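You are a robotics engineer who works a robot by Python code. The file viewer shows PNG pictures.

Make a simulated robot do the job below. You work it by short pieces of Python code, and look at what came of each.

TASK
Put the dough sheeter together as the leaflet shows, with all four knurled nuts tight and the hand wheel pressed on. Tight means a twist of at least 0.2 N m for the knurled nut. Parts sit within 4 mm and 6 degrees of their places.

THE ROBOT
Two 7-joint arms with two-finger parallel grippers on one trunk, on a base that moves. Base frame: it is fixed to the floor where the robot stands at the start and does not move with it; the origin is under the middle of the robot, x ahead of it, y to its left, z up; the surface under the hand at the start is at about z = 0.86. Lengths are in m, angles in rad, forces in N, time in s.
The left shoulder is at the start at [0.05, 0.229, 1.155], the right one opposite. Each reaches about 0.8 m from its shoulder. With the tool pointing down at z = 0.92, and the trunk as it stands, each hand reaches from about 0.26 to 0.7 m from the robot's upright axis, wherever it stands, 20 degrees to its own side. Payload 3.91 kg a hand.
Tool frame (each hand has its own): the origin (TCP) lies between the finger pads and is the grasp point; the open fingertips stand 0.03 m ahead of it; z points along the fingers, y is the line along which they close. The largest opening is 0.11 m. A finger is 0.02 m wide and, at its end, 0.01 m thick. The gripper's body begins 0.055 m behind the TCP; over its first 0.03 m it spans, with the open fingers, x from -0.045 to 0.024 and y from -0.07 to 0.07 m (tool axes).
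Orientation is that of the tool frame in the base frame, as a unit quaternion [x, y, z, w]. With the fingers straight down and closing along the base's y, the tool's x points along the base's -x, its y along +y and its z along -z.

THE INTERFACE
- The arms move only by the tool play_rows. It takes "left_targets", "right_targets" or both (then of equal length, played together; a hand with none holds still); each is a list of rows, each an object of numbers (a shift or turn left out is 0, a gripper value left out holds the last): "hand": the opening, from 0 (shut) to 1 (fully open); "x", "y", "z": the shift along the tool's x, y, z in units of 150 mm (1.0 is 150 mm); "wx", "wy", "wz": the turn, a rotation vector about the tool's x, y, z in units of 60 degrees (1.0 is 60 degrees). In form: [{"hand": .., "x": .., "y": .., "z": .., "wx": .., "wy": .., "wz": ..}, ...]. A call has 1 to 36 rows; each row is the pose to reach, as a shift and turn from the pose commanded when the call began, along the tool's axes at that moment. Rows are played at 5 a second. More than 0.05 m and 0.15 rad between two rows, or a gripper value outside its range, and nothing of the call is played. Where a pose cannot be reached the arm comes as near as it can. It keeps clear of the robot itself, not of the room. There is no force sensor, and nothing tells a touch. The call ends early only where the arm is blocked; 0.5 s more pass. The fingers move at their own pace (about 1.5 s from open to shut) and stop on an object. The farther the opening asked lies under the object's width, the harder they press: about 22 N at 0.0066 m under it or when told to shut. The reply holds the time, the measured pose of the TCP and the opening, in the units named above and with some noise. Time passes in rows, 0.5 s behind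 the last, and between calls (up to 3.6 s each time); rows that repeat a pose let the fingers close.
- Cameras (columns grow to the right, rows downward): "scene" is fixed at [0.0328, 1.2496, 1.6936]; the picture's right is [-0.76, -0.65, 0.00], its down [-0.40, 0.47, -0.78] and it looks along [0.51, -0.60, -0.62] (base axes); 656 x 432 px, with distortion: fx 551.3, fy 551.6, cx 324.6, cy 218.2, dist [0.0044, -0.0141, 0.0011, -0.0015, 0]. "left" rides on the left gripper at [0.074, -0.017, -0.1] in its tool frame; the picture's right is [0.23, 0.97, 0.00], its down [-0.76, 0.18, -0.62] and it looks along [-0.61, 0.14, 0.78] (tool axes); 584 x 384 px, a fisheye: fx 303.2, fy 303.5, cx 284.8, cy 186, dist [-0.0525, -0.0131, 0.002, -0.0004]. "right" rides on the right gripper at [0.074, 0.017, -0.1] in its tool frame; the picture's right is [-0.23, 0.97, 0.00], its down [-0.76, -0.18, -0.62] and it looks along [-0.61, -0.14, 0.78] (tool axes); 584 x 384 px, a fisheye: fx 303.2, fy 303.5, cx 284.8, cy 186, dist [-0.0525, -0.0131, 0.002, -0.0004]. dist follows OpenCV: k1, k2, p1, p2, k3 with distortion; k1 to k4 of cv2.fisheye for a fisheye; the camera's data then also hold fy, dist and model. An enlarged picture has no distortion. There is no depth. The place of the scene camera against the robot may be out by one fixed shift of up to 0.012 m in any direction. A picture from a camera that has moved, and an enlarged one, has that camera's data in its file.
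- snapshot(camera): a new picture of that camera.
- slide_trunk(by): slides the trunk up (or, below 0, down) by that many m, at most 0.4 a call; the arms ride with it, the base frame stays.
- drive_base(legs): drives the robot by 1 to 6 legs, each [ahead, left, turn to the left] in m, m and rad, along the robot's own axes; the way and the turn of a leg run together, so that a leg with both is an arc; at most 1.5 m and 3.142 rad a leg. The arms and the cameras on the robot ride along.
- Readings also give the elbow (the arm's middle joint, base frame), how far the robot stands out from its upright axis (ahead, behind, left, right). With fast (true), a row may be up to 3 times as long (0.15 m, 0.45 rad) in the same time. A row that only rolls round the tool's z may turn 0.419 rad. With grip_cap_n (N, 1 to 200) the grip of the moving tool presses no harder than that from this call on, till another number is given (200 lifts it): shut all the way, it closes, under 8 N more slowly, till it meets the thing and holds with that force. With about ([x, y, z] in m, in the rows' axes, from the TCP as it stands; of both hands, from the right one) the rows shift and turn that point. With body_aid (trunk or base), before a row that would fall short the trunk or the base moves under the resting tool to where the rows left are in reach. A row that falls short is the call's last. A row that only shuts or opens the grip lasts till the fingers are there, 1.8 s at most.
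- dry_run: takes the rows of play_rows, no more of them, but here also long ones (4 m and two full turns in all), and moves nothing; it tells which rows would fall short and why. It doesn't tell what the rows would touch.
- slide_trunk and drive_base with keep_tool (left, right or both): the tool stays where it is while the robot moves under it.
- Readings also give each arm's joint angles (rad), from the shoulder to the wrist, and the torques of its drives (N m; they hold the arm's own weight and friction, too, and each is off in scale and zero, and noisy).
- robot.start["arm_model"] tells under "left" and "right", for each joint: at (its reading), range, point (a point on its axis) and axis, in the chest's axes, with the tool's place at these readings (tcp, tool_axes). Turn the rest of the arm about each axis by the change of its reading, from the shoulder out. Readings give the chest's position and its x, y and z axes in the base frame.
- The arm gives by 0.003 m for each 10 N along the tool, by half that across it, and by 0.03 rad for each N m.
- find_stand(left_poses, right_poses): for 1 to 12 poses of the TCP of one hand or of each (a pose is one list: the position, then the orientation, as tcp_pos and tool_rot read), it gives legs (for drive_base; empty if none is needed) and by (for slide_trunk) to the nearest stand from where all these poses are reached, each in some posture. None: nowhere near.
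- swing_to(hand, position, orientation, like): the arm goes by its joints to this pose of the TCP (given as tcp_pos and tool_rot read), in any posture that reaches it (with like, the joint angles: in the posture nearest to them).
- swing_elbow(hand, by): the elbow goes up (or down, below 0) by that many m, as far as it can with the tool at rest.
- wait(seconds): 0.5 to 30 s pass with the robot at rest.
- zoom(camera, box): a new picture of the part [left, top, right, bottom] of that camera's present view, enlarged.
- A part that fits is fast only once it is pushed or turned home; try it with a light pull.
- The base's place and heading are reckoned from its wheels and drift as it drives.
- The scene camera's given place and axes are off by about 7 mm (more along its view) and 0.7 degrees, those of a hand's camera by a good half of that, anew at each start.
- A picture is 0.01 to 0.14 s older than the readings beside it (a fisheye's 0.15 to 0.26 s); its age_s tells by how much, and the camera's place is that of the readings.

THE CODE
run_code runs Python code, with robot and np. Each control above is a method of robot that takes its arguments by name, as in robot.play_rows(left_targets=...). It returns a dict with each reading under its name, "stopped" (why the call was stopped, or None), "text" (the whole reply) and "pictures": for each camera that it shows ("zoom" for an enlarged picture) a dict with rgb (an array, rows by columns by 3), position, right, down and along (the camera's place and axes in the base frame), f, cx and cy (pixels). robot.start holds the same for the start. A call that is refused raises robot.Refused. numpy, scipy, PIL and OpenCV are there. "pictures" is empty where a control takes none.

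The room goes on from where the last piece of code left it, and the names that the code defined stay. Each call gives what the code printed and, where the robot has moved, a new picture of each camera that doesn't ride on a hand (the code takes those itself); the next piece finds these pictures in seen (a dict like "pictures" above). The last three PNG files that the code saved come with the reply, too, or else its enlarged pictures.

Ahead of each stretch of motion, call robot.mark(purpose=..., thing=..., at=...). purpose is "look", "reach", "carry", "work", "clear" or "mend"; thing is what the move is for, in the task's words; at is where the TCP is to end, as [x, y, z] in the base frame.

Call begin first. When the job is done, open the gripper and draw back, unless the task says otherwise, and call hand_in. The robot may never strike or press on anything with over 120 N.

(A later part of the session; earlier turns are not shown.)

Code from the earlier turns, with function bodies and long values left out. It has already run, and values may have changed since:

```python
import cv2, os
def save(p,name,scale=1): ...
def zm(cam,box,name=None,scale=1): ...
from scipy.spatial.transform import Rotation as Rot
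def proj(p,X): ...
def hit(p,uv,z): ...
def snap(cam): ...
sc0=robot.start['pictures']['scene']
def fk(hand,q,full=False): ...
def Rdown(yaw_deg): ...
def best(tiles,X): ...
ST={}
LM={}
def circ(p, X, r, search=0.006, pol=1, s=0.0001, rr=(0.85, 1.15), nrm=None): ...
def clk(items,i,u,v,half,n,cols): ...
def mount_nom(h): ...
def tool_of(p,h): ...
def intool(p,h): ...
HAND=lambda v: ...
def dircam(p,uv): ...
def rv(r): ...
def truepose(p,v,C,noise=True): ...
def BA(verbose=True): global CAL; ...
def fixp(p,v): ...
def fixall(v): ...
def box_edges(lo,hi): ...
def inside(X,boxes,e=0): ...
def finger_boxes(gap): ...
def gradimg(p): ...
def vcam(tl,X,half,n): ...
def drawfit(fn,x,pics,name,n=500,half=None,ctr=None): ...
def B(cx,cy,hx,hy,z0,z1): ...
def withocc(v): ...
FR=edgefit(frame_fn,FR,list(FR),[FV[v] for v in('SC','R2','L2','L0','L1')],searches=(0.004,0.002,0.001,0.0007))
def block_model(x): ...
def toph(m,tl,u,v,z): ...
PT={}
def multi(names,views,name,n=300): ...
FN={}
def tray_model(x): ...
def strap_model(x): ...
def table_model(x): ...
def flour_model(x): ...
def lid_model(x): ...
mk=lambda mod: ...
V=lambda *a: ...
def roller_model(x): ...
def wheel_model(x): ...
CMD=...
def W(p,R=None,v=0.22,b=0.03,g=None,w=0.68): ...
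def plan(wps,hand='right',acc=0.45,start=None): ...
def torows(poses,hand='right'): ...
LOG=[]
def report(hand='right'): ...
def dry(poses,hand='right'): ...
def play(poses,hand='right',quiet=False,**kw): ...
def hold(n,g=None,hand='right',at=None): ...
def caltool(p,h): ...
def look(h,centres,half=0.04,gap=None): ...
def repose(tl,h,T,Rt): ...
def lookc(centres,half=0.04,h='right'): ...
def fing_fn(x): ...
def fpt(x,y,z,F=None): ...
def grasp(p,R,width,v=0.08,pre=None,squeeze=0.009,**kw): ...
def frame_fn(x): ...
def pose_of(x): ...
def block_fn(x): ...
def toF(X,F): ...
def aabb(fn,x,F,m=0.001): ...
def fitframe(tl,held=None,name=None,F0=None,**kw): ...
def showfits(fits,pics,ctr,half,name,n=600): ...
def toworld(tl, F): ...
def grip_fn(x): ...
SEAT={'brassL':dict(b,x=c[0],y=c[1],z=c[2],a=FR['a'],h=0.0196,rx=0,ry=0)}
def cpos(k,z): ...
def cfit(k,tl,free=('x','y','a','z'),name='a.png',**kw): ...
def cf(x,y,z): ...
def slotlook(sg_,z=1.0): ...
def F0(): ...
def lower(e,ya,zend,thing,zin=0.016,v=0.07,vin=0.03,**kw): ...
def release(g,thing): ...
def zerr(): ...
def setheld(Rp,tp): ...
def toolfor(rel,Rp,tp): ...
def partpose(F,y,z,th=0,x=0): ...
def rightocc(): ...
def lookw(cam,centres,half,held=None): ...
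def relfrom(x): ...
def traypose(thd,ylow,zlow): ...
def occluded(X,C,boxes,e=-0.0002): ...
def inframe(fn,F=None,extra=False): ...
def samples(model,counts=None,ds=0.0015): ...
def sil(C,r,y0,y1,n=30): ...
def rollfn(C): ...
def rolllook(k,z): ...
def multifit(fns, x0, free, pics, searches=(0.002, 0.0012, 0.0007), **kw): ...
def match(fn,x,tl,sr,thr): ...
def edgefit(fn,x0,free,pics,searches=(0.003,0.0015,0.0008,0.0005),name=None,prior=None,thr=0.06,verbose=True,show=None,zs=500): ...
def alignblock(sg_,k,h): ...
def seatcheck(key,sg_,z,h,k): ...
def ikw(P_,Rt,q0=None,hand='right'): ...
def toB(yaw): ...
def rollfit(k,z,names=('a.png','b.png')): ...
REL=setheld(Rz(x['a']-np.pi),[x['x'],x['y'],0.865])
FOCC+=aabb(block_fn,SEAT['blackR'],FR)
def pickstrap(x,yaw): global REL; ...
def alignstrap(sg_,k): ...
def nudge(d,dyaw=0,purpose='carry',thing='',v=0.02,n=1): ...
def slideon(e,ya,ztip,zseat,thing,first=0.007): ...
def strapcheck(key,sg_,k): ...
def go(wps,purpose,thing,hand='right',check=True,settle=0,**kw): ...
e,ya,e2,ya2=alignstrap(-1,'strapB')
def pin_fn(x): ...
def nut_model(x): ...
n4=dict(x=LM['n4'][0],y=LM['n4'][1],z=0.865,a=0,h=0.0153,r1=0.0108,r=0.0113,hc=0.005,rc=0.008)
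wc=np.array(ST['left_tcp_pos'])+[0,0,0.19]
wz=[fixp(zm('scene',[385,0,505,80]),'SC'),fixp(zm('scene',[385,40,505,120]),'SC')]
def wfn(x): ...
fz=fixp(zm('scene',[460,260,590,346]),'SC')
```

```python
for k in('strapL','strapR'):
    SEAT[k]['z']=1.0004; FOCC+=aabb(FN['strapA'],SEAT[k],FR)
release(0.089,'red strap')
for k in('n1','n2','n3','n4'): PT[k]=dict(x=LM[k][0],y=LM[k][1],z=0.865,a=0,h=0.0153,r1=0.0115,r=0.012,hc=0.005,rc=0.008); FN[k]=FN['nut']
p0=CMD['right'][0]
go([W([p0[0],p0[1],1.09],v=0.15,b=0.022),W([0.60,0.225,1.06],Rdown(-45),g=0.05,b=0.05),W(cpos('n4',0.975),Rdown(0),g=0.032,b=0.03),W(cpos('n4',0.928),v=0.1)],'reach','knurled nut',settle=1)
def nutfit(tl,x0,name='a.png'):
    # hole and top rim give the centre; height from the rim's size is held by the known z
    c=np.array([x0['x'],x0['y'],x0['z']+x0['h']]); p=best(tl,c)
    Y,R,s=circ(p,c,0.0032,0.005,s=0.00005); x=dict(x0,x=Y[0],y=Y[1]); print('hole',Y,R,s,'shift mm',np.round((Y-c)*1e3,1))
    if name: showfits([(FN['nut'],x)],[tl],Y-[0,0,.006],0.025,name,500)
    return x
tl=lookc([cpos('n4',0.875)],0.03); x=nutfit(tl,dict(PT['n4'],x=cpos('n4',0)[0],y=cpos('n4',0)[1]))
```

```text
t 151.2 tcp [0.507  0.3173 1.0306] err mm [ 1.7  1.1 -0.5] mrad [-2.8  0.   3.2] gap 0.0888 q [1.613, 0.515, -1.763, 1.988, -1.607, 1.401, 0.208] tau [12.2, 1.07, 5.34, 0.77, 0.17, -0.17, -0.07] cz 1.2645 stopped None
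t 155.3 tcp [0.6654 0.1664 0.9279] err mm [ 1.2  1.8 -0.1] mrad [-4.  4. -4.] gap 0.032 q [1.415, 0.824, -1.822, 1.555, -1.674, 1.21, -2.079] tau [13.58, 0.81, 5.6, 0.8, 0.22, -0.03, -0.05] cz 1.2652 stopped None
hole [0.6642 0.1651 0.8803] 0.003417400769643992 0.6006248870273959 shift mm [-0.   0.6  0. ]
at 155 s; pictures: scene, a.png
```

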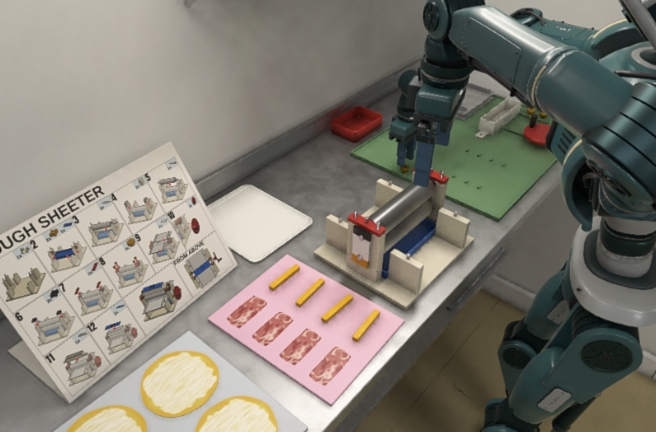

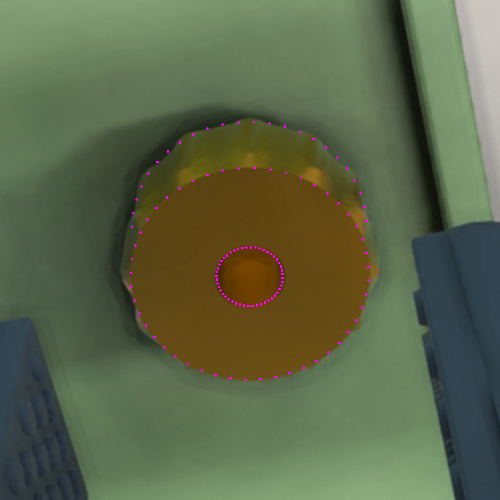

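```python
def picknut(x,yaw):
    global REL
    Ra=Rdown(yaw); gp=np.array([x['x'],x['y'],x['z']+0.0388])
    grasp(gp,Ra,0.024,pre=[W(gp+[0,0,0.011],Ra,v=0.06,b=0.003)],v=0.05)
    assert 0.021<ST['right_finger_gap']<0.027
    REL=setheld(np.eye(3),[x['x'],x['y'],x['z']]); return gp
gp=picknut(x,0)
STUD={'NL':(-0.0281,FR['py']),'FL':(0.0281,FR['py']),'NR':(-0.0281,-FR['py']),'FR':(0.0281,-FR['py'])}
Y0=68
go([W(gp+[0,0,0.06],v=0.15,b=0.03),W([0.60,0.33,1.085],Rdown(25),b=0.06),W(cf(*STUD['NL'],1.095),Rdown(Y0),b=0.016),W(cf(*STUD['NL'],1.0705),v=0.05)],'carry','knurled nut',settle=1)
def alignnut(s,name='a.png'):
    p0,R0_,_=CMD['right']; tp=p0+R0_@REL[1]; sx,sy=STUD[s]; sg_=np.sign(sy)
    tl=lookc([tp+[0,0,0.008]],0.022)+lookc([fpt(0.028,sy,1.0),fpt(-0.028,sy,1.0)],0.035)+lookc([fpt(-0.09,sg_*0.09,0.94),fpt(0.09,sg_*0.09,0.94),fpt(0,-sy,0.99)],0.05)
    x0=dict(PT['n4'],x=tp[0],y=tp[1],z=tp[2])
    hb=edgefit(FN['nut'],x0,['x','y'],[tl],searches=(0.0015,0.001,0.0005),thr=0.03)
    print('in hand (tool axes) mm',np.round(R0_.T@(np.array([hb['x'],hb['y'],hb['z']])-p0)*1e3,2))
    F=fitframe(tl,(FN['nut'],hb),F0=F0())
    e=toF([hb['x'],hb['y'],hb['z']],F)-[sx,sy,0]; print('hand: nut in frame',e)
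    tw=toworld(tl,F); c=fpt(e[0]+sx,e[1]+sy,e[2]); hw=dict(hb,x=c[0],y=c[1],z=c[2])
    sg=lookw('scene',[fpt(0,sy,1.01),fpt(-0.07,0,0.93)],0.1,(FN['nut'],hw))
    lg=lookw('left',[fpt(sx,sy,1.02),fpt(-0.08,0.09,0.94),fpt(-0.08,-0.09,0.94),fpt(0,-sy,1.0)],0.05,(FN['nut'],hw))
    showfits([(FN['nut'],hw),(frame_fn,FR)],[tw,sg,lg],fpt(sx,sy,1.028),0.032,name,580)
    return e,F,hb,tw,sg,lg,hw
e,F,hb,tw,sg,lg,hw=alignnut('NL')
```

```text
t 156.7 tcp [0.6651 0.1658 0.9046] err mm [0.9 0.7 0.8] mrad [-4.  4. -4.] gap 0.0241 q [1.37, 0.799, -1.831, 1.511, -1.695, 1.166, -2.087] tau [13.41, 1.79, 5.01, 1.02, 0.24, -0.08, -0.08] cz 1.2652 stopped None
t 160.6 tcp [0.4796 0.5564 1.0715] err mm [-1.4  1.6  1. ] mrad [-1.1  1.7  2.5] gap 0.0241 q [1.625, -0.274, -1.646, 1.094, -1.482, 1.518, -2.67] tau [13.5, 1.54, 4.8, 0.12, 0.18, -0.19, -0.04] cz 1.2613 stopped None
{'x': 0.4815, 'y': 0.5547} n 110 med mm 0.17
in hand (tool axes) mm [-0.04 -0.49 38.8 ]
{'x': 0.5081, 'y': 0.4366, 'a': -0.0128, 'dz': 0.0002, 'rx': -0.0006, 'ry': -0.0048} n 624 med mm 0.10
hand: nut in frame [ 0.0002 -0.0008  1.0317]
{'x': 0.5078, 'y': 0.4343, 'a': -0.0115, 'dz': 0.0008, 'rx': 0.0, 'ry': -0.0003} n 809 med mm 0.15
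{'x': 0.5079, 'y': 0.4352, 'a': -0.01, 'dz': 0.0006, 'rx': -0.0002, 'ry': 0.0022} n 748 med mm 0.15
at 161 s; pictures: scene, a.png
```

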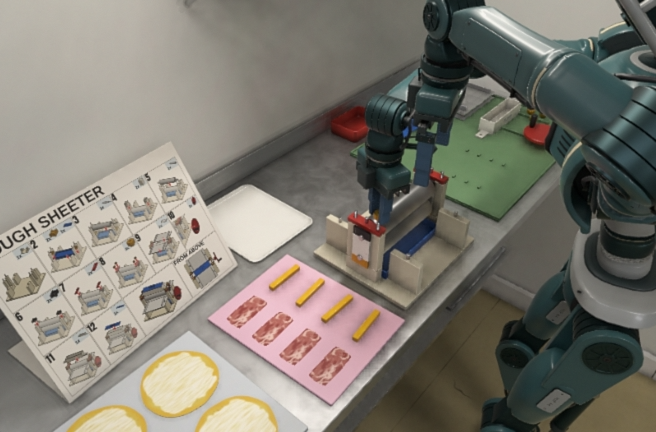

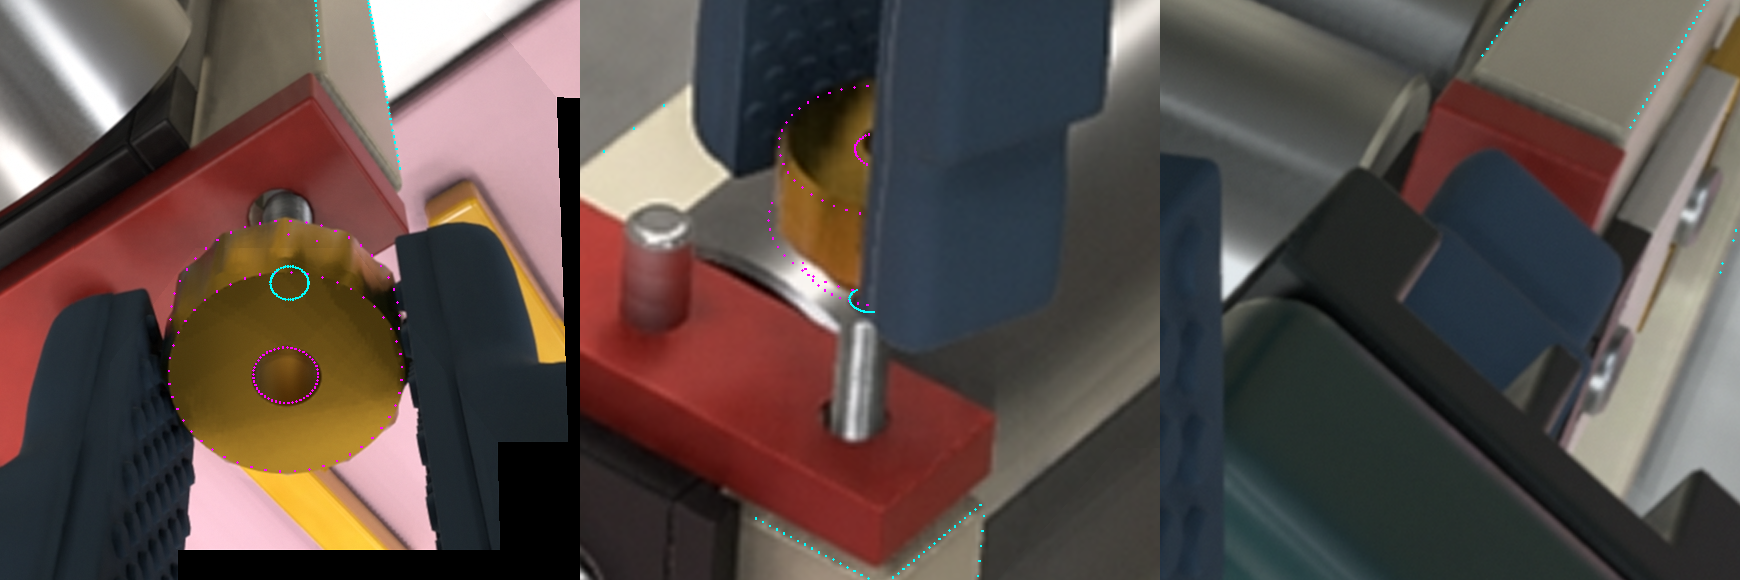

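```python
def vsil(C,c,r,z0,z1,n=12):
    d=np.array(C[:2])-np.array(c[:2]); a=np.arctan2(d[1],d[0]); b_=np.arccos(r/np.linalg.norm(d))
    return [((c[0]+r*np.cos(t),c[1]+r*np.sin(t),z0),(c[0]+r*np.cos(t),c[1]+r*np.sin(t),z1),n) for t in(a+b_,a-b_)]
def nutfn(C):
    def f(x):
        m=nut_model(x); R,t=pose_of(x); m['lines']=vsil(R.T@(C-t),(0,0),0.0121,x['hc']+.001,x['h']-.001); m['circles']=m['circles'][:3]; return m,R,t
    return f
h2=edgefit([nutfn(tw[0]['position']),nutfn(sg[0]['position'])],dict(hw,z=hw['z']+0.0005),['x','y','z'],[tw,sg],searches=(0.0015,0.001,0.0005),thr=0.03)
print(toF([h2['x'],h2['y'],h2['z']],FR)-[*STUD['NL'],0])
def studfn(C):
    def f(x):
        R,t=pose_of(x); return dict(boxes=[],lines=vsil(C-t,(0,0),0.003,1.0095,1.024,20),circles=[((0,0,1.0265),0.0021,2)]),R,t
    return f
c=fpt(*STUD['NL'],0); st=dict(x=c[0],y=c[1],z=0,a=0)
showfits([[(nutfn(tw[0]['position']),h2),(studfn(tw[0]['position']),st)],[(nutfn(sg[0]['position']),h2),(studfn(sg[0]['position']),st)]],[tw,sg],fpt(*STUD['NL'],1.028),0.025,'a.png',700)
```

```text
{'x': 0.4813, 'y': 0.5513, 'z': 1.0329} n 152 med mm 0.16
[-0.0002 -0.0013  1.0329]
at 161 s; pictures: a.png
```

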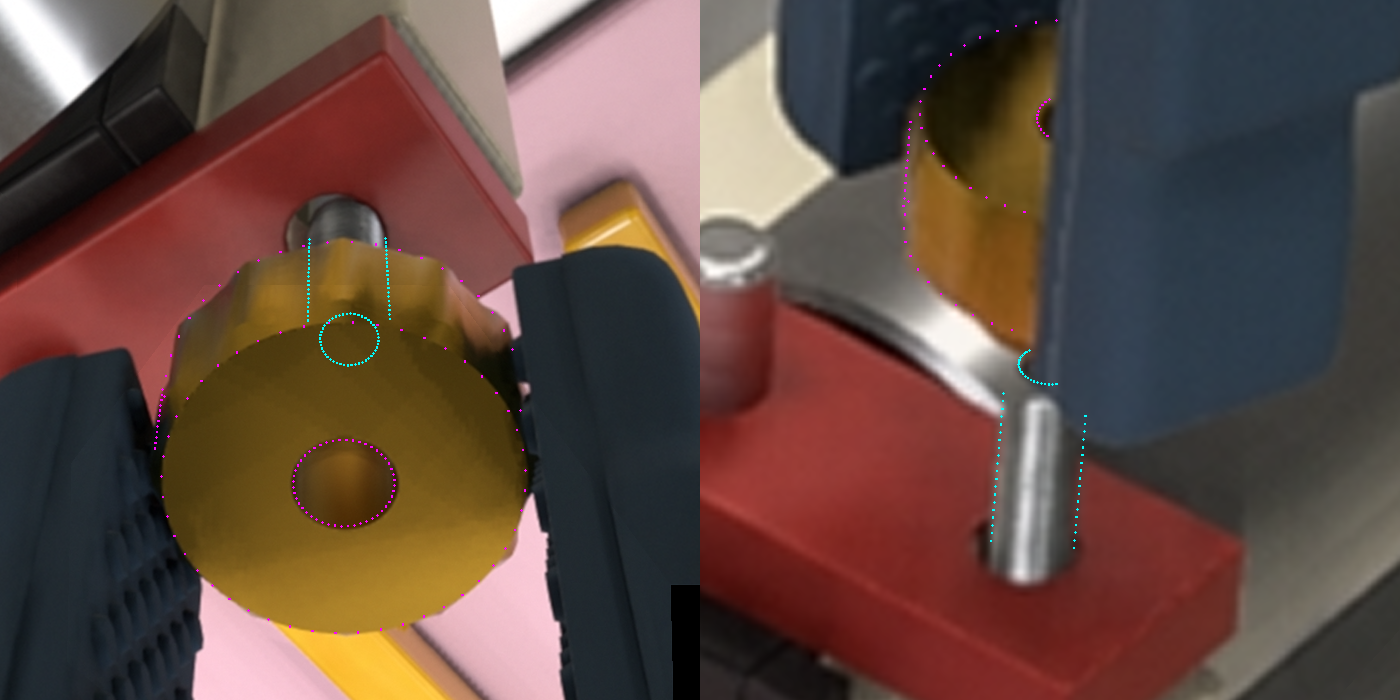

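```python
e=toF([h2['x'],h2['y'],h2['z']],FR)-[*STUD['NL'],0]
p0=CMD['right'][0]; AX=p0[:2]-e[:2]; ZN=p0[2]-e[2]; print(AX,ZN)
go([W([*AX,ZN+1.029],v=0.012,b=0.0005),W([*AX,ZN+1.0235],v=0.012)],'work','knurled nut',settle=1)
def nutz(s,z0,name='a.png',free=('z',),show=True):
    c=fpt(*STUD[s],z0); x0=dict(PT['n4'],x=c[0],y=c[1],z=z0)
    sg=look('scene',[c],0.1); sx,sy=STUD[s]
    for t_ in sg: t_['occ']=rightocc()
    sg=toworld(sg,FSC)
    tl=lookc([c+[0,0,0.008]],0.025)
    xs=edgefit(nutfn(sg[0]['position']),x0,list(free),[sg],searches=(0.003,0.002,0.001,0.0005),thr=0.03)
    showfits([[],[(nutfn(sg[0]['position']),xs)]],[tl,sg],c+[0,0,0.004],0.03,name,550)
    return xs['z']
FSC=dict(FR,x=0.5078,y=0.4343,a=-0.0116,dz=0.0007)
nutz('NL',1.0245)
```

```text
[0.4813 0.5561] 0.03759848769726237
t 162.0 tcp [0.481  0.5582 1.0605] err mm [-0.3  2.1 -0.6] mrad [-1.1  1.7 -0.3] gap 0.0241 q [1.609, -0.279, -1.658, 1.084, -1.491, 1.503, -2.676] tau [13.57, 0.89, 4.8, -0.08, 0.16, -0.13, -0.1] cz 1.2613 stopped None
{'z': 1.0229} n 39 med mm 0.11
at 162 s; pictures: scene, a.png
```

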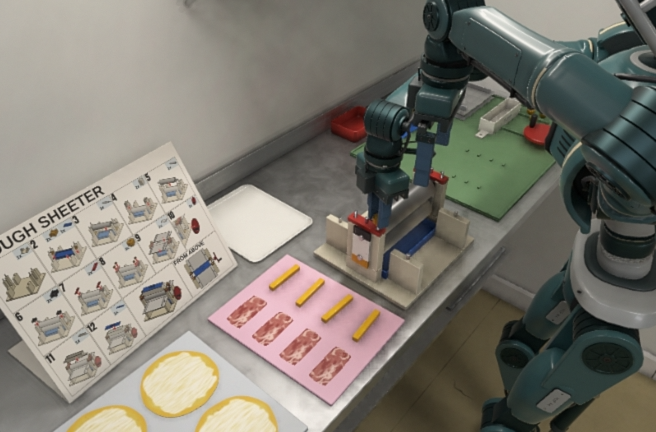

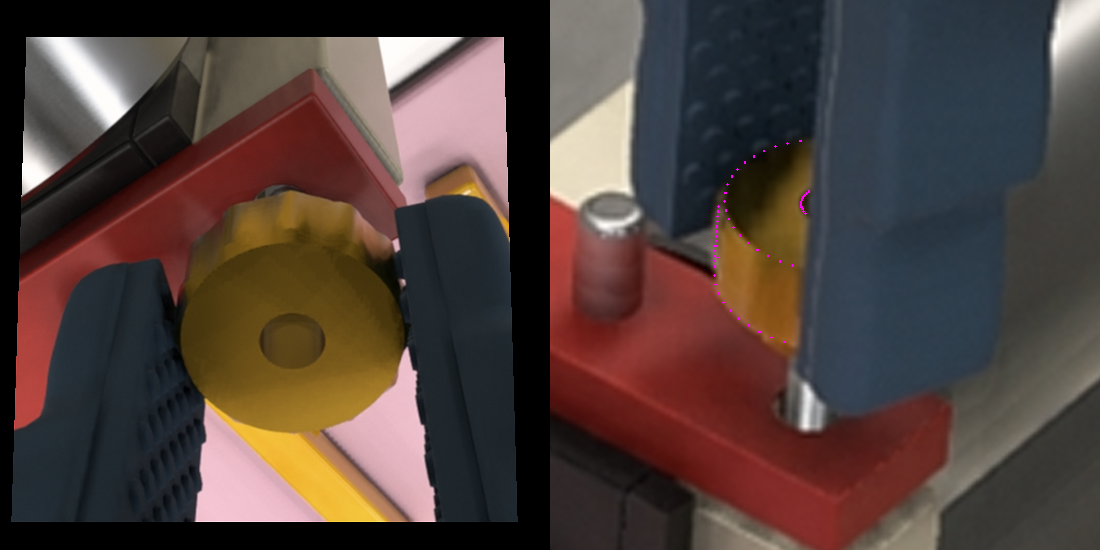

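```python
go([W([*AX,ZN+1.0195],v=0.012)],'work','knurled nut',settle=1)
nutz('NL',1.020)
```

```text
t 162.7 tcp [0.4812 0.5573 1.0565] err mm [-0.1  1.2 -0.6] mrad [-1.1  1.7 -0.3] gap 0.0241 q [1.602, -0.281, -1.663, 1.082, -1.496, 1.497, -2.676] tau [13.71, 0.48, 4.8, -0.11, 0.16, -0.15, -0.09] cz 1.2613 stopped None
{'z': 1.0187} n 38 med mm 0.17
at 163 s; pictures: scene, a.png
```

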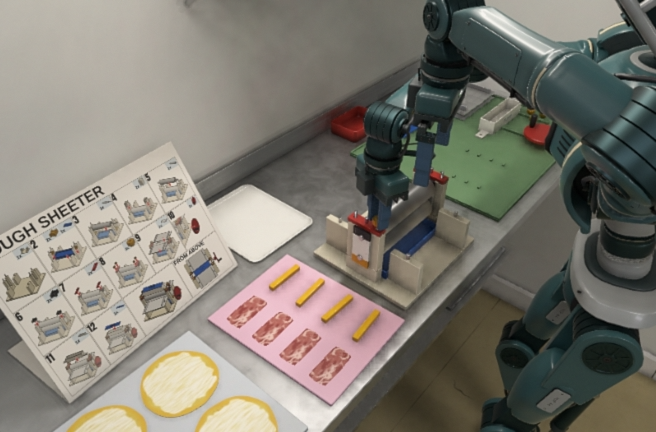

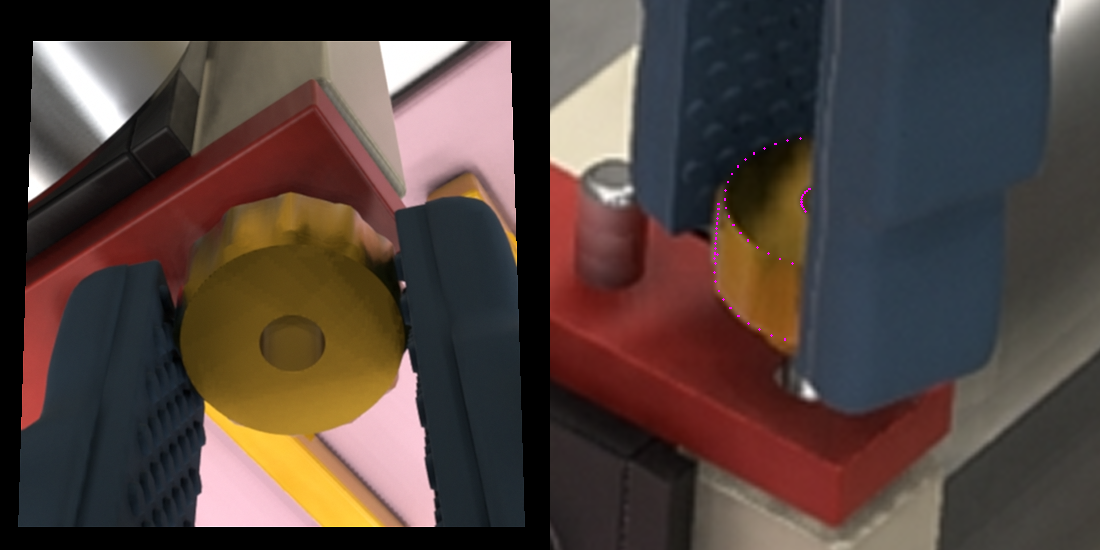

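```python
go([W([*AX,ZN+1.0185],Rdown(45),v=0.012,b=0),W([*AX,ZN+1.015],v=0.012)],'work','knurled nut',settle=1)
nutz('NL',1.016)
```

```text
t 164.4 tcp [0.4807 0.5568 1.0525] err mm [-0.6  0.7 -0.1] mrad [-0.8  1.8 -3.2] gap 0.0241 q [1.599, -0.281, -1.676, 1.08, -1.491, 1.487, -2.272] tau [13.81, 0.46, 4.96, 0.12, 0.21, -0.17, -0.09] cz 1.2613 stopped None
{'z': 1.0145} n 28 med mm 0.22
at 164 s; pictures: scene, a.png
```

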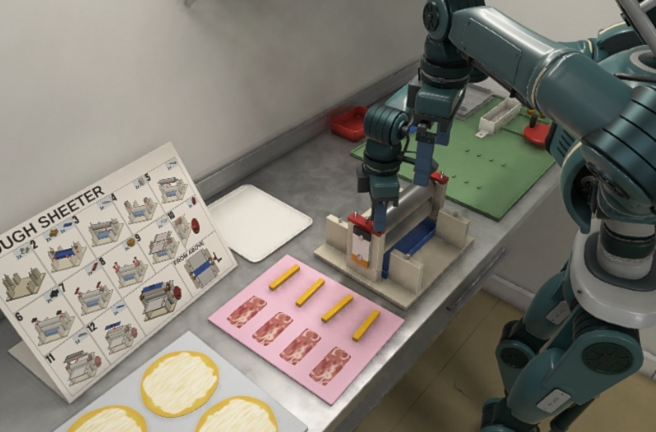

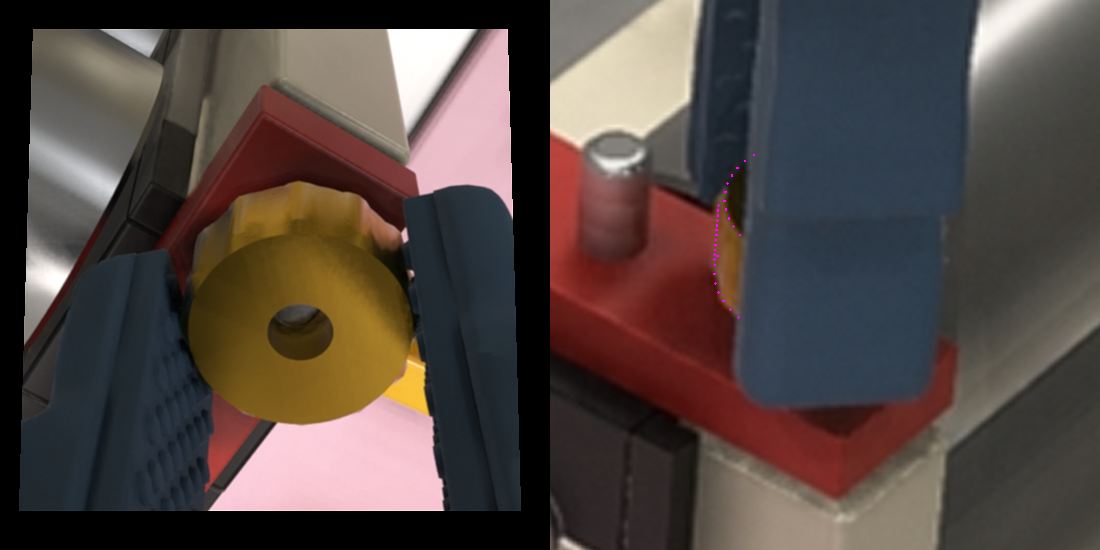

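```python
go([W([*AX,ZN+1.0108],v=0.012)],'work','knurled nut',settle=1)
nutz('NL',1.012)
```

```text
t 165.2 tcp [0.4816 0.5567 1.0518] err mm [0.3 0.6 3.4] mrad [-1.8 -0.8 -3.2] gap 0.0241 q [1.597, -0.283, -1.677, 1.077, -1.494, 1.485, -2.274] tau [10.81, -0.63, 3.26, 0.12, 0.3, -0.59, -0.1] cz 1.2614 stopped None
{'z': 1.0133} n 25 med mm 0.23
at 165 s; pictures: scene, a.png
```

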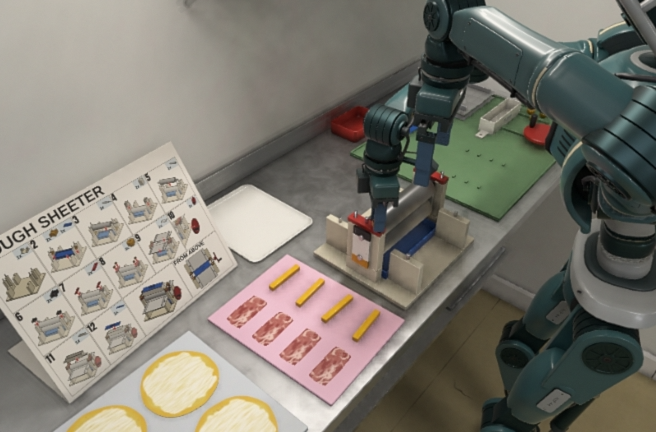

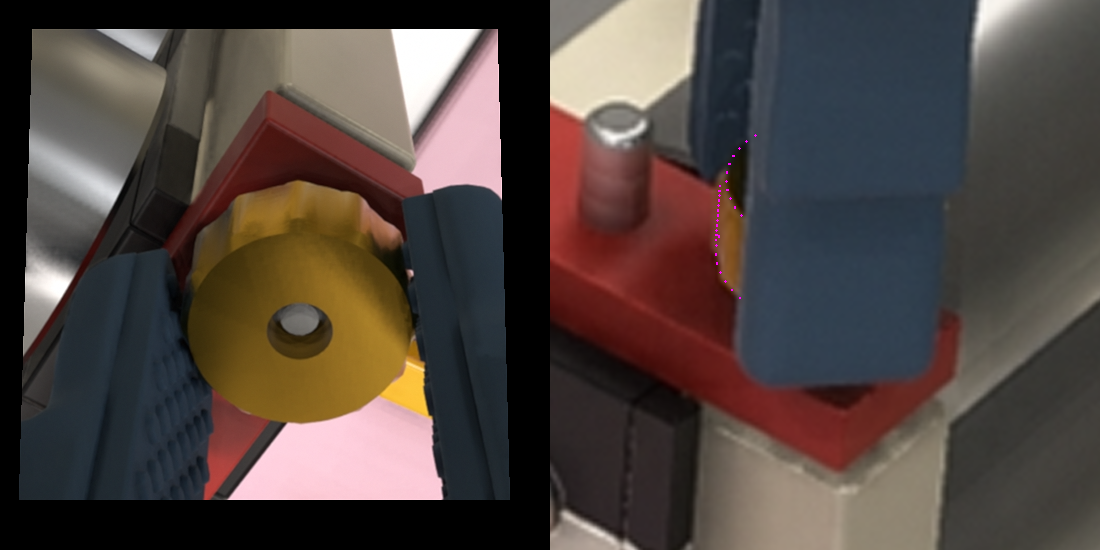

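```python
def studdepth(s,zt,name=None):
    # depth of the stud's tip under the nut's top, by parallax in the hand camera
    p0=CMD['right'][0]; c=np.array([p0[0],p0[1],zt]); tl=lookc([c],0.016); p=tl[0]
    x0=dict(x=c[0],y=c[1],z=zt,a=0)
    def top(x): return dict(boxes=[],circles=[((0,0,0),0.0115,2),((0,0,0),0.0033,2)]),np.eye(3),np.array([x['x'],x['y'],x['z']])
    xt=edgefit(top,x0,['x','y','z'],[tl],searches=(0.0015,0.0008,0.0004),thr=0.02,prior=dict(z=0.002),verbose=False)
    cc=np.array([xt['x'],xt['y'],xt['z']]); C=p['position']; u=(C-cc)[:2]; tn=np.linalg.norm(u)/(C[2]-cc[2]); u=u/np.linalg.norm(u)
    def tip(x): return dict(boxes=[],circles=[((0,0,0),0.0021,2)]),np.eye(3),cc+[0,0,x['d']]
    bestd=None; gx,gy=gradimg(p)
    th=np.linspace(0,2*np.pi,60,endpoint=False); sc_=[]; ds=np.arange(-0.004,0.0045,0.0001)
    for d in ds:
        b_=0
        for lat in(-0.0003,-0.00015,0,0.00015,0.0003):
            m=cc+[-u[1]*lat,u[0]*lat,d]; X=m+0.0021*np.c_[np.cos(th),np.sin(th),0*th]; uv=proj(p,X); n=uv-proj(p,m); n/=np.linalg.norm(n,axis=1)[:,None]
            U,V_=uv[:,:1].astype(np.float32),uv[:,1:].astype(np.float32)
            g=np.linalg.norm(cv2.remap(gx,U,V_,cv2.INTER_LINEAR)[:,0]*n[:,:1]+cv2.remap(gy,U,V_,cv2.INTER_LINEAR)[:,0]*n[:,1:],axis=1); b_=max(b_,np.sqrt(g).mean())
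        sc_.append(b_)
    d=ds[np.argmax(sc_)]; print('nut top (cmd frame)',cc,'off tool axis mm',np.round(CMD['right'][1].T@(cc-p0)*1e3,1),'stud tip over top mm %.2f'%(d*1e3),'score %.2f'%max(sc_))
    if name: showfits([(top,xt),(tip,dict(d=d))],[tl],cc,0.016,name,450)
    return d,cc
d0,cc=studdepth('NL',1.0286,'a.png')
def turn(y0,y1,z0,z1,ax,g=None,step=22.0):
    n=int(np.ceil(abs(y1-y0)/step))+1; t=np.arange(1,n+1)/n; 
    s=np.interp(t,[0,1/n,1-1/n,1],[0,0.5/(n-1),1-0.5/(n-1),1]) if n>2 else t
    return [(np.array([*ax,z0+(z1-z0)*k]),Rdown(y0+(y1-y0)*k),CMD['right'][2] if g is None else g) for k in s]
robot.mark(purpose='work',thing='knurled nut',at=[float(k) for k in CMD['right'][0]])
zc=CMD['right'][0][2]
play(turn(45,-55,zc,ZN+1.0113,AX,step=20))
d1,cc=studdepth('NL',1.028,'b.png')
```

```text
nut top (cmd frame) [0.4801 0.5554 1.0287] off tool axis mm [ 1.4  0.3 19.7] stud tip over top mm -4.00 score 0.95
t 166.8 tcp [0.4825 0.5529 1.0506] err mm [ 1.2 -3.2  1.7] mrad [-9.9 -1.6 -0.5] gap 0.0241 q [1.62, -0.286, -1.712, 1.079, -1.456, 1.47, -0.532] tau [12.31, -1.16, 5.36, -0.78, 0.0, -2.04, -0.04] cz 1.2607 stopped None
nut top (cmd frame) [0.4806 0.5567 1.0276] off tool axis mm [ 0.8 -0.3 21.3] stud tip over top mm -2.20 score 1.56
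at 167 s; pictures: scene, a.png, b.png
```

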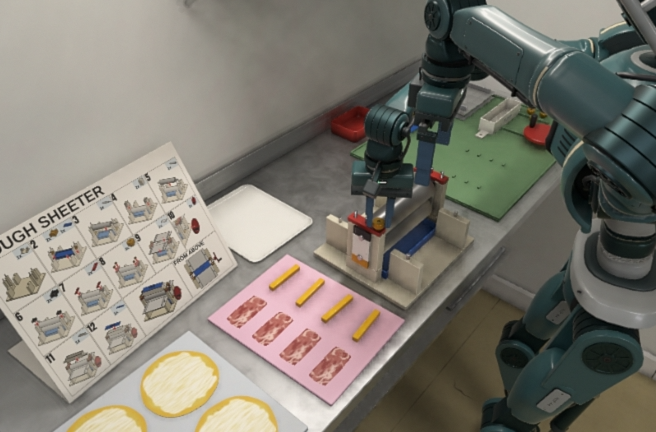

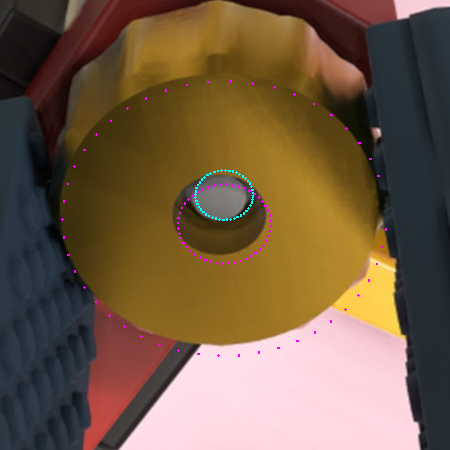

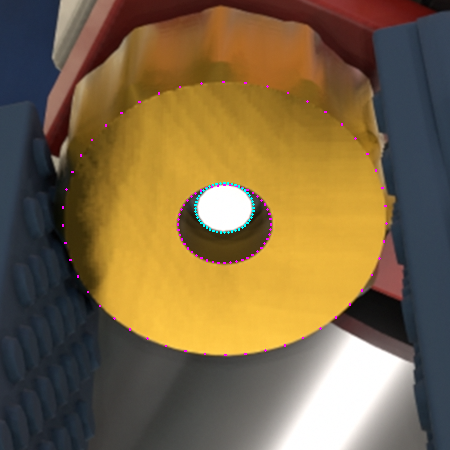

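```python
sg=look('scene',[fpt(0,FR['py'],1.0),fpt(-0.07,0.05,0.92),fpt(0.05,0.1,0.92)],0.1)
for t_ in sg: t_['occ']=rightocc()
Fs=fitframe(sg,F0=FSC)
showfits([(frame_fn,FSC)],[sg],fpt(0,FR['py'],1.01),0.06,'a.png',700)
zm('scene',[330,90,470,250],'b.png',1.6)
save(snap('left'),'c.png',1.5)
print(tool_of(snap('right'),'right')[0]-CMD['right'][0])
```

```text
{'x': 0.5076, 'y': 0.4346, 'a': -0.0114, 'dz': 0.001, 'rx': 0.0, 'ry': -0.0003} n 883 med mm 0.18
[ 0.0003 -0.0021  0.0021]
at 167 s; pictures: a.png, b.png, c.png
```

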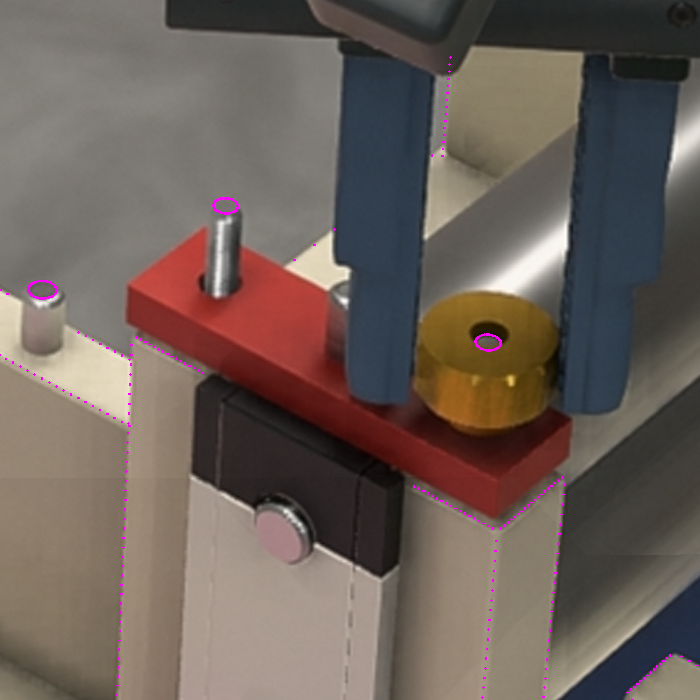

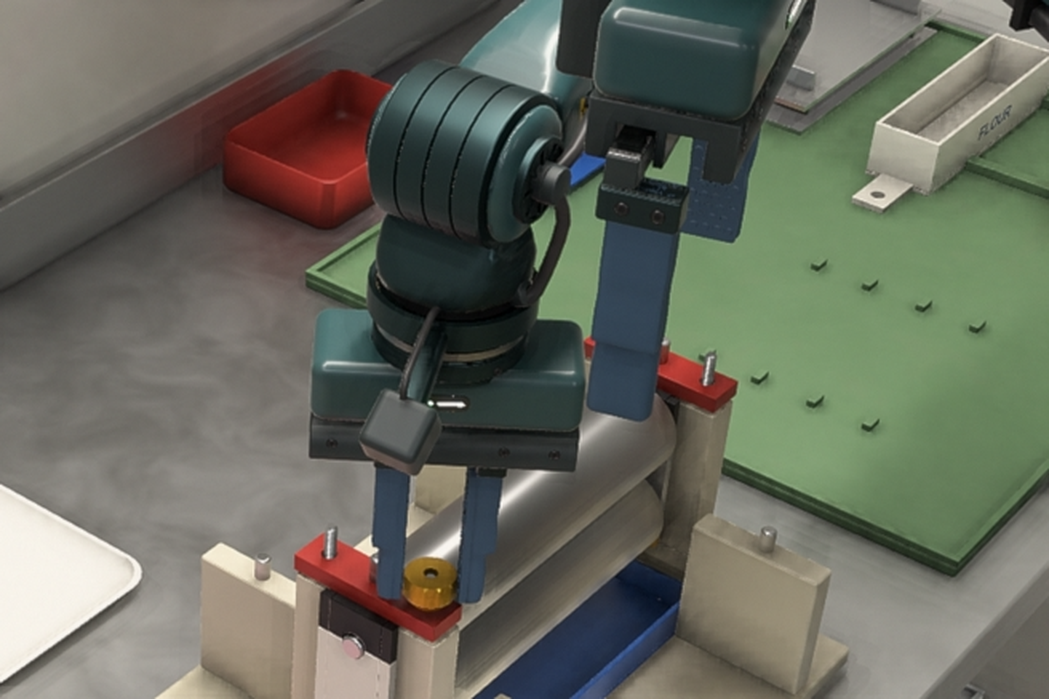

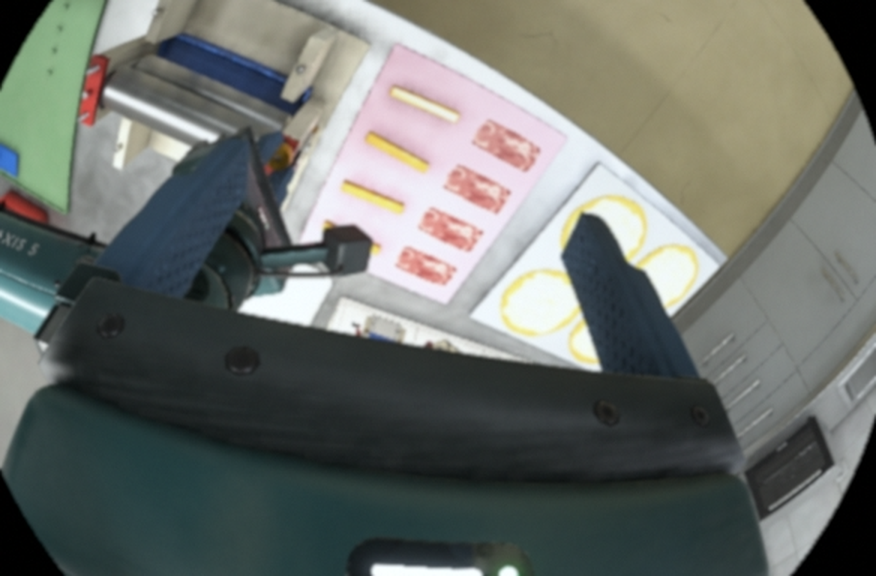

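```python
def truetool(sy):
    sg_=np.sign(sy)
    tl=lookc([fpt(0.028,sy,1.0),fpt(-0.028,sy,1.0)],0.035)+lookc([fpt(-0.09,sg_*0.09,0.94),fpt(0.09,sg_*0.09,0.94),fpt(0,-sy,0.99),fpt(0,sy,0.93)],0.05)
    F=fitframe(tl,F0=F0()); tw=toworld(tl,F); T,Rt,_=tw[0]['occ']
    print('true tcp in frame',toF(T,FR),'tilt mrad',Rot.from_matrix(Rt@CMD['right'][1].T).as_rotvec()*1e3); return tw
tw=truetool(FR['py'])
c=fpt(*STUD['NL'],1.013); x0=dict(PT['n4'],x=c[0],y=c[1],z=1.013,rx=0,ry=0); sgw=toworld(sg,Fs)
h2=edgefit([nutfn(tw[0]['position']),nutfn(sgw[0]['position'])],x0,['x','y','z','rx','ry'],[tw,sgw],searches=(0.0015,0.001,0.0005),thr=0.03)
print(toF([h2['x'],h2['y'],h2['z']],FR)-[*STUD['NL'],0])
showfits([[(nutfn(tw[0]['position']),h2),(frame_fn,FR)],[(nutfn(sgw[0]['position']),h2),(frame_fn,FR)]],[tw,sgw],fpt(*STUD['NL'],1.018),0.04,'a.png',700)
for l in LOG[-5:]: print(l[2]['right_joint angles'],l[2]['right_tcp_pos'],l[2]['chest position'],l[2]['chest axes'][2])
```

```text
{'x': 0.5058, 'y': 0.4363, 'a': -0.0199, 'dz': -0.001, 'rx': 0.0001, 'ry': 0.0004} n 287 med mm 0.15
true tcp in frame [-0.027   0.1194  1.0499] tilt mrad [-10.2206  -1.7805   7.6212]
{'x': 0.481, 'y': 0.5536, 'z': 1.0139, 'rx': 0.0014, 'ry': 0.0055} n 200 med mm 0.11
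[-0.0005  0.001   1.0139]
[1.609, -0.279, -1.658, 1.084, -1.491, 1.503, -2.676] [0.481, 0.5582, 1.0605] [0.1222, 0.2773, 1.2613] [0.0, 0.0, 1.0]
[1.602, -0.281, -1.663, 1.082, -1.496, 1.497, -2.676] [0.4812, 0.5573, 1.0565] [0.1222, 0.2773, 1.2613] [0.0, 0.0, 1.0]
[1.599, -0.281, -1.676, 1.08, -1.491, 1.487, -2.272] [0.4807, 0.5568, 1.0525] [0.1223, 0.2773, 1.2613] [0.0001, 0.0, 1.0]
[1.597, -0.283, -1.677, 1.077, -1.494, 1.485, -2.274] [0.4816, 0.5567, 1.0518] [0.122, 0.2768, 1.2614] [-0.0002, -0.0005, 1.0]
[1.62, -0.286, -1.712, 1.079, -1.456, 1.47, -0.532] [0.4825, 0.5529, 1.0506] [0.1214, 0.2748, 1.2607] [-0.0005, -0.0014, 1.0]
at 167 s; pictures: a.png
```

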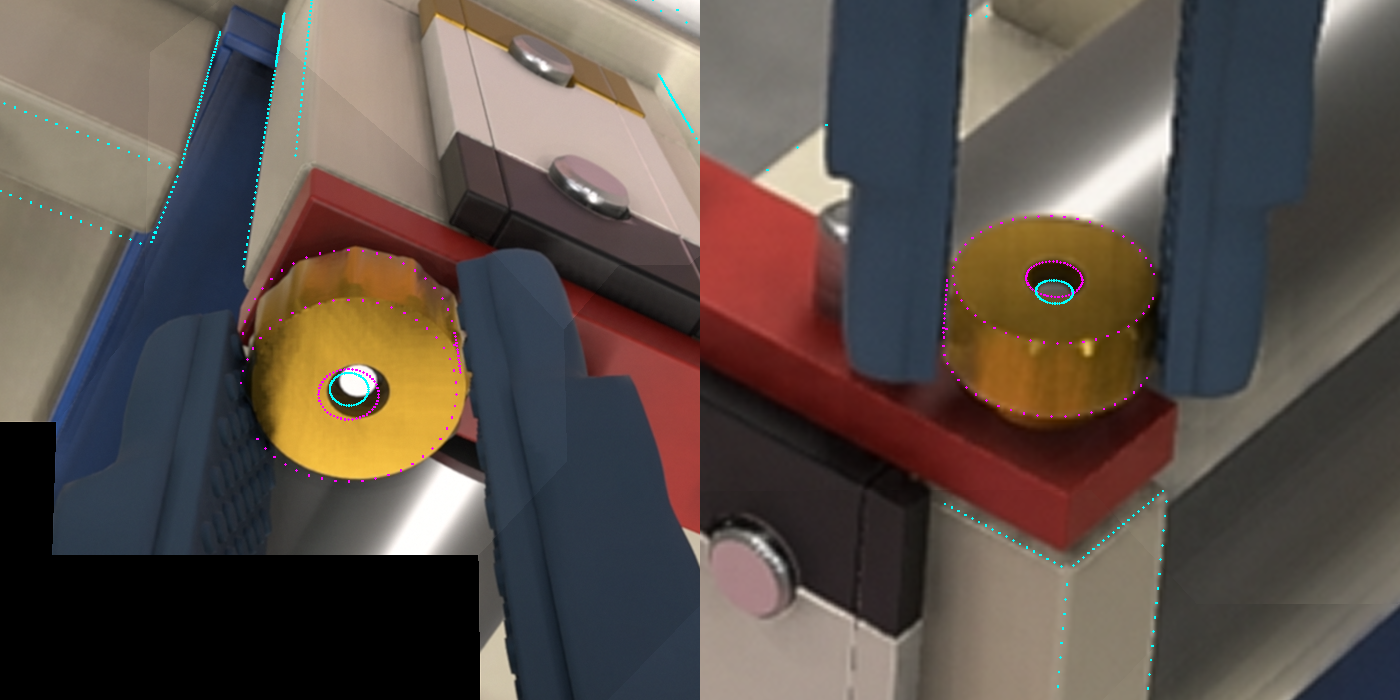

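```python
def jac(S,hand='right'):
    Rb=np.array(S['chest axes']).T; p,R,pts,axs=fk(hand,S[hand+'_joint angles'],True)
    return np.r_[Rb@np.cross(axs,p-pts).T,Rb@axs.T]
def wrench(S,S0,hand='right',mom=0.15):
    J=jac(S,hand); dt=np.array(S[hand+'_joint torques'])-np.array(S0[hand+'_joint torques']); w=1/np.array([.5,.5,.4,.4,.07,.07,.03])
    A=np.r_[J.T*w[:,None],np.c_[np.zeros((2,3)),np.eye(3)[:2]/mom]]; return np.linalg.lstsq(A,np.r_[dt*w,0,0],rcond=None)[0]
SFREE=LOG[-3][2]
for l in LOG[-2:]: print(np.round(wrench(l[2],SFREE),2),np.round(wrench(l[2],SFREE,mom=3),2))
for l in LOG[-5:]:
    S=l[2]; p,R=fk('right',S['right_joint angles']); Rb=np.array(S['chest axes']).T; print(Rb@p+S['chest position'],S['left_tcp_pos'],S['robot x, y, heading'])
```

```text
[-0.5   2.31 -7.96 -0.02  0.02  0.01] [ 0.47  5.01 -8.1  -0.54  0.21  0.01]
[ 1.13  9.76 -5.38  0.02  0.12 -0.05] [ 2.4  11.62 -5.54 -0.34  0.39 -0.06]
[0.4807 0.5576 1.0616] [0.3503, 0.6259, 1.2837] [0.1226, 0.2794, 0.293]
[0.4805 0.558  1.0576] [0.3503, 0.6258, 1.2837] [0.1226, 0.2794, 0.293]
[0.4811 0.5574 1.0529] [0.3504, 0.6258, 1.2837] [0.1226, 0.2794, 0.293]
[0.4812 0.5576 1.0523] [0.3501, 0.6253, 1.2839] [0.1226, 0.2794, 0.293]
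[0.4804 0.5537 1.051 ] [0.351, 0.6233, 1.2847] [0.1225, 0.2793, 0.293]
at 167 s; pictures: none, as the robot has not moved
```

```python
lg=look('left',[fpt(0,-FR['py'],1.0),fpt(-0.08,0.09,0.94),fpt(-0.08,-0.09,0.94),fpt(0.08,-0.09,0.94),fpt(-0.1,0,0.87)],0.05)
for t_ in lg: t_['occ']=rightocc()
print(lg[0]['position'],lg[0]['along'])
Fl=fitframe(lg,searches=(0.006,0.004,0.002,0.001,0.0006))
showfits([(frame_fn,Fl)],[lg],fpt(-0.03,0,0.95),0.15,'a.png',700)
```

```text
[0.2914 0.5934 1.3818] [ 0.5305  0.315  -0.7869]
{'x': 0.509, 'y': 0.4361, 'a': -0.0111, 'dz': -0.0013, 'rx': -0.0, 'ry': 0.0026} n 841 med mm 0.15
at 167 s; pictures: a.png
```

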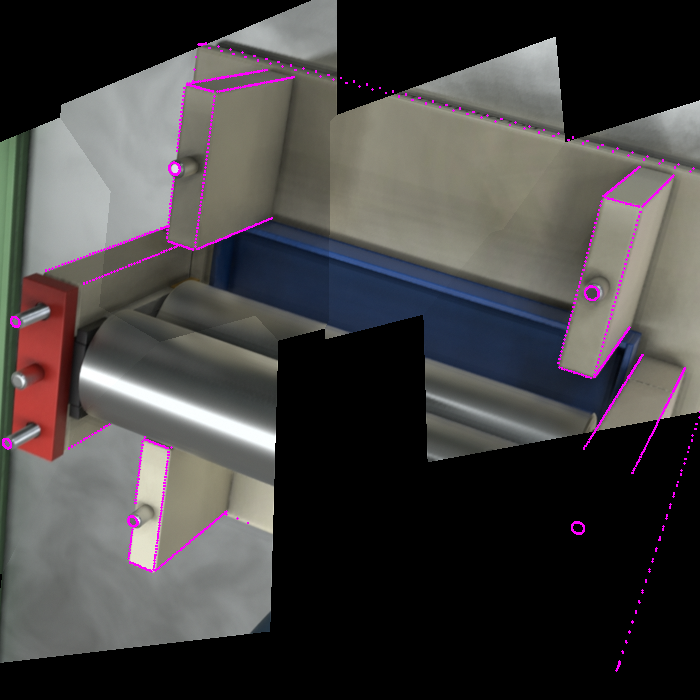

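```python
AX=np.array([0.4800,0.5542])
robot.mark(purpose='work',thing='knurled nut',at=[0.48,0.5542,1.0535])
R55=CMD['right'][1]; pr_=np.array([0.4812,0.5527,1.0508])
play([(pr_,R55,CMD['right'][2]),(pr_,R55,0.030)])
def rewind(y0,y1,ax,z1,lift,g=0.030,step=22):
    p0=CMD['right'][0]; ps=turn(y0,y1,0,0,ax,g,step); n=len(ps); out=[]
    zt=max(p0[2],z1)+lift
    out.append((np.array([*(p0[:2]*0.5+np.array(ax)*0.5),p0[2]+(zt-p0[2])*0.7]),Rdown(y0),g)) if lift>0 else None
    for i,(p,R,g_) in enumerate(ps):
        p=p.copy(); p[2]=zt if i<n-2 else (z1+(zt-z1)*0.5 if i==n-2 else z1); out.append((p,R,g))
    return out
ps=rewind(-55,52,AX,1.0535,0.0); ps+=[(ps[-1][0],ps[-1][1],0.015)]
play(ps); SG=dict(ST)
d1,cc=studdepth('NL',1.029,'a.png')
```

```text
t 167.4 tcp [0.4821 0.5527 1.0507] err mm [ 0.9  0.  -0.1] mrad [ 2.6 -3.6 -0.5] gap 0.0298 q [1.621, -0.269, -1.709, 1.11, -1.461, 1.456, -0.518] tau [13.32, 1.49, 4.98, 0.02, 0.13, -0.23, -0.05] cz 1.2606 stopped None
Traceback (most recent call last):
  File "code99", line 14, in <module>
    play(ps); SG=dict(ST)
    ~~~~^^^^
  File "code31", line 43, in play
    r=upd(robot.play_rows(**{hand+'_targets':torows(part,hand)},**kw)); CMD[hand]=list(part[-1]); LOG.append((hand,CMD[hand],dict(ST)))
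          ~~~~~~~~~~~~~~~^^^^^^^^^^^^^^^^^^^^^^^^^^^^^^^^^^^^^^^^^^^^
Refused: row 1 steps farther than a row can; nothing moved
at 167 s; pictures: scene
```

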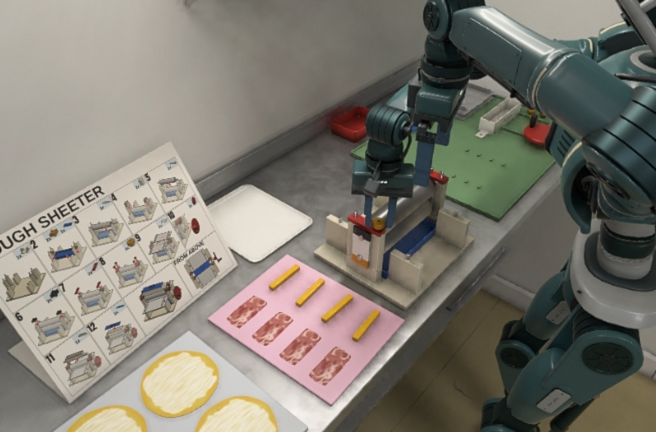

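```python
def rewind(y0,y1,ax,z1,lift,g=0.030,step=23):
    p0=CMD['right'][0]; s=np.sign(y1-y0); zt=max(p0[2],z1)+lift; P_=np.array([*ax,zt])
    n=int(np.ceil((abs(y1-y0)-16)/step)); ys=np.linspace(y0+8*s,y1-8*s,n+1)
    return [(P_,Rdown(y),g) for y in ys]+[(np.array([*ax,z1]),Rdown(y1),g)]
ps=rewind(-55,52,AX,1.0535,0.0); ps+=[(ps[-1][0],ps[-1][1],0.015)]
play(ps); SG=dict(ST)
d1,cc=studdepth('NL',1.029,'a.png')
```

```text
t 169.5 tcp [0.4812 0.5549 1.0536] err mm [1.2 0.7 0.1] mrad [ 2.7 -0.9 -0.8] gap 0.0234 q [1.597, -0.269, -1.667, 1.105, -1.504, 1.487, -2.384] tau [13.82, 0.5, 4.71, -0.1, 0.18, -0.06, -0.04] cz 1.2607 stopped None
nut top (cmd frame) [0.4808 0.555  1.0292] off tool axis mm [-1.1 -0.1 24.3] stud tip over top mm -2.40 score 1.05
at 170 s; pictures: scene, a.png
```

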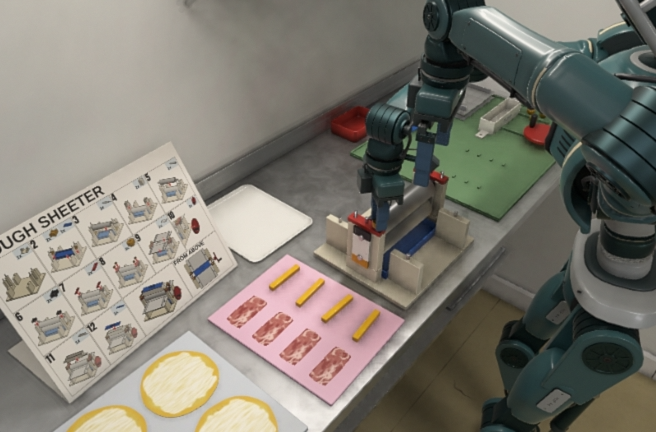

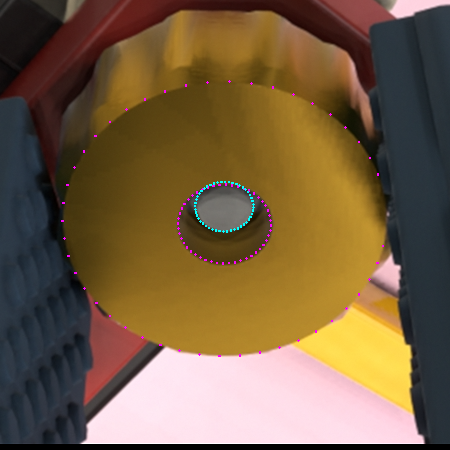

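```python
def stroke(y0,y1,ax,z0,z1,step=21):
    n=int(np.ceil((abs(y1-y0)-8)/step)); s=np.sign(y1-y0); g=CMD['right'][2]; ys=np.linspace(y0+8*s,y1,n+1); zs=np.linspace(z0,z1,n+1)
    return [(np.array([*ax,z]),Rdown(y),g) for y,z in zip(ys,zs)]
play(stroke(52,-122,AX,1.0520,1.0515)); print(np.round(wrench(ST,SG),2))
d1,cc=studdepth('NL',1.0285,'a.png')
```

```text
t 171.8 tcp [0.4812 0.5555 1.0541] err mm [1.2 1.3 2.6] mrad [ 5.4 -1.6 -1.8] gap 0.0233 q [1.651, -0.278, -1.749, 1.101, -1.41, 1.424, 0.644] tau [12.46, 1.54, 3.41, -0.17, 0.15, -0.19, -0.01] cz 1.2633 stopped None
[ 1.05  0.18 -4.28  0.08  0.14 -0.03]
nut top (cmd frame) [0.4794 0.5536 1.0275] off tool axis mm [-0.8 -0.2 24. ] stud tip over top mm -2.00 score 0.86
at 172 s; pictures: scene, a.png
```

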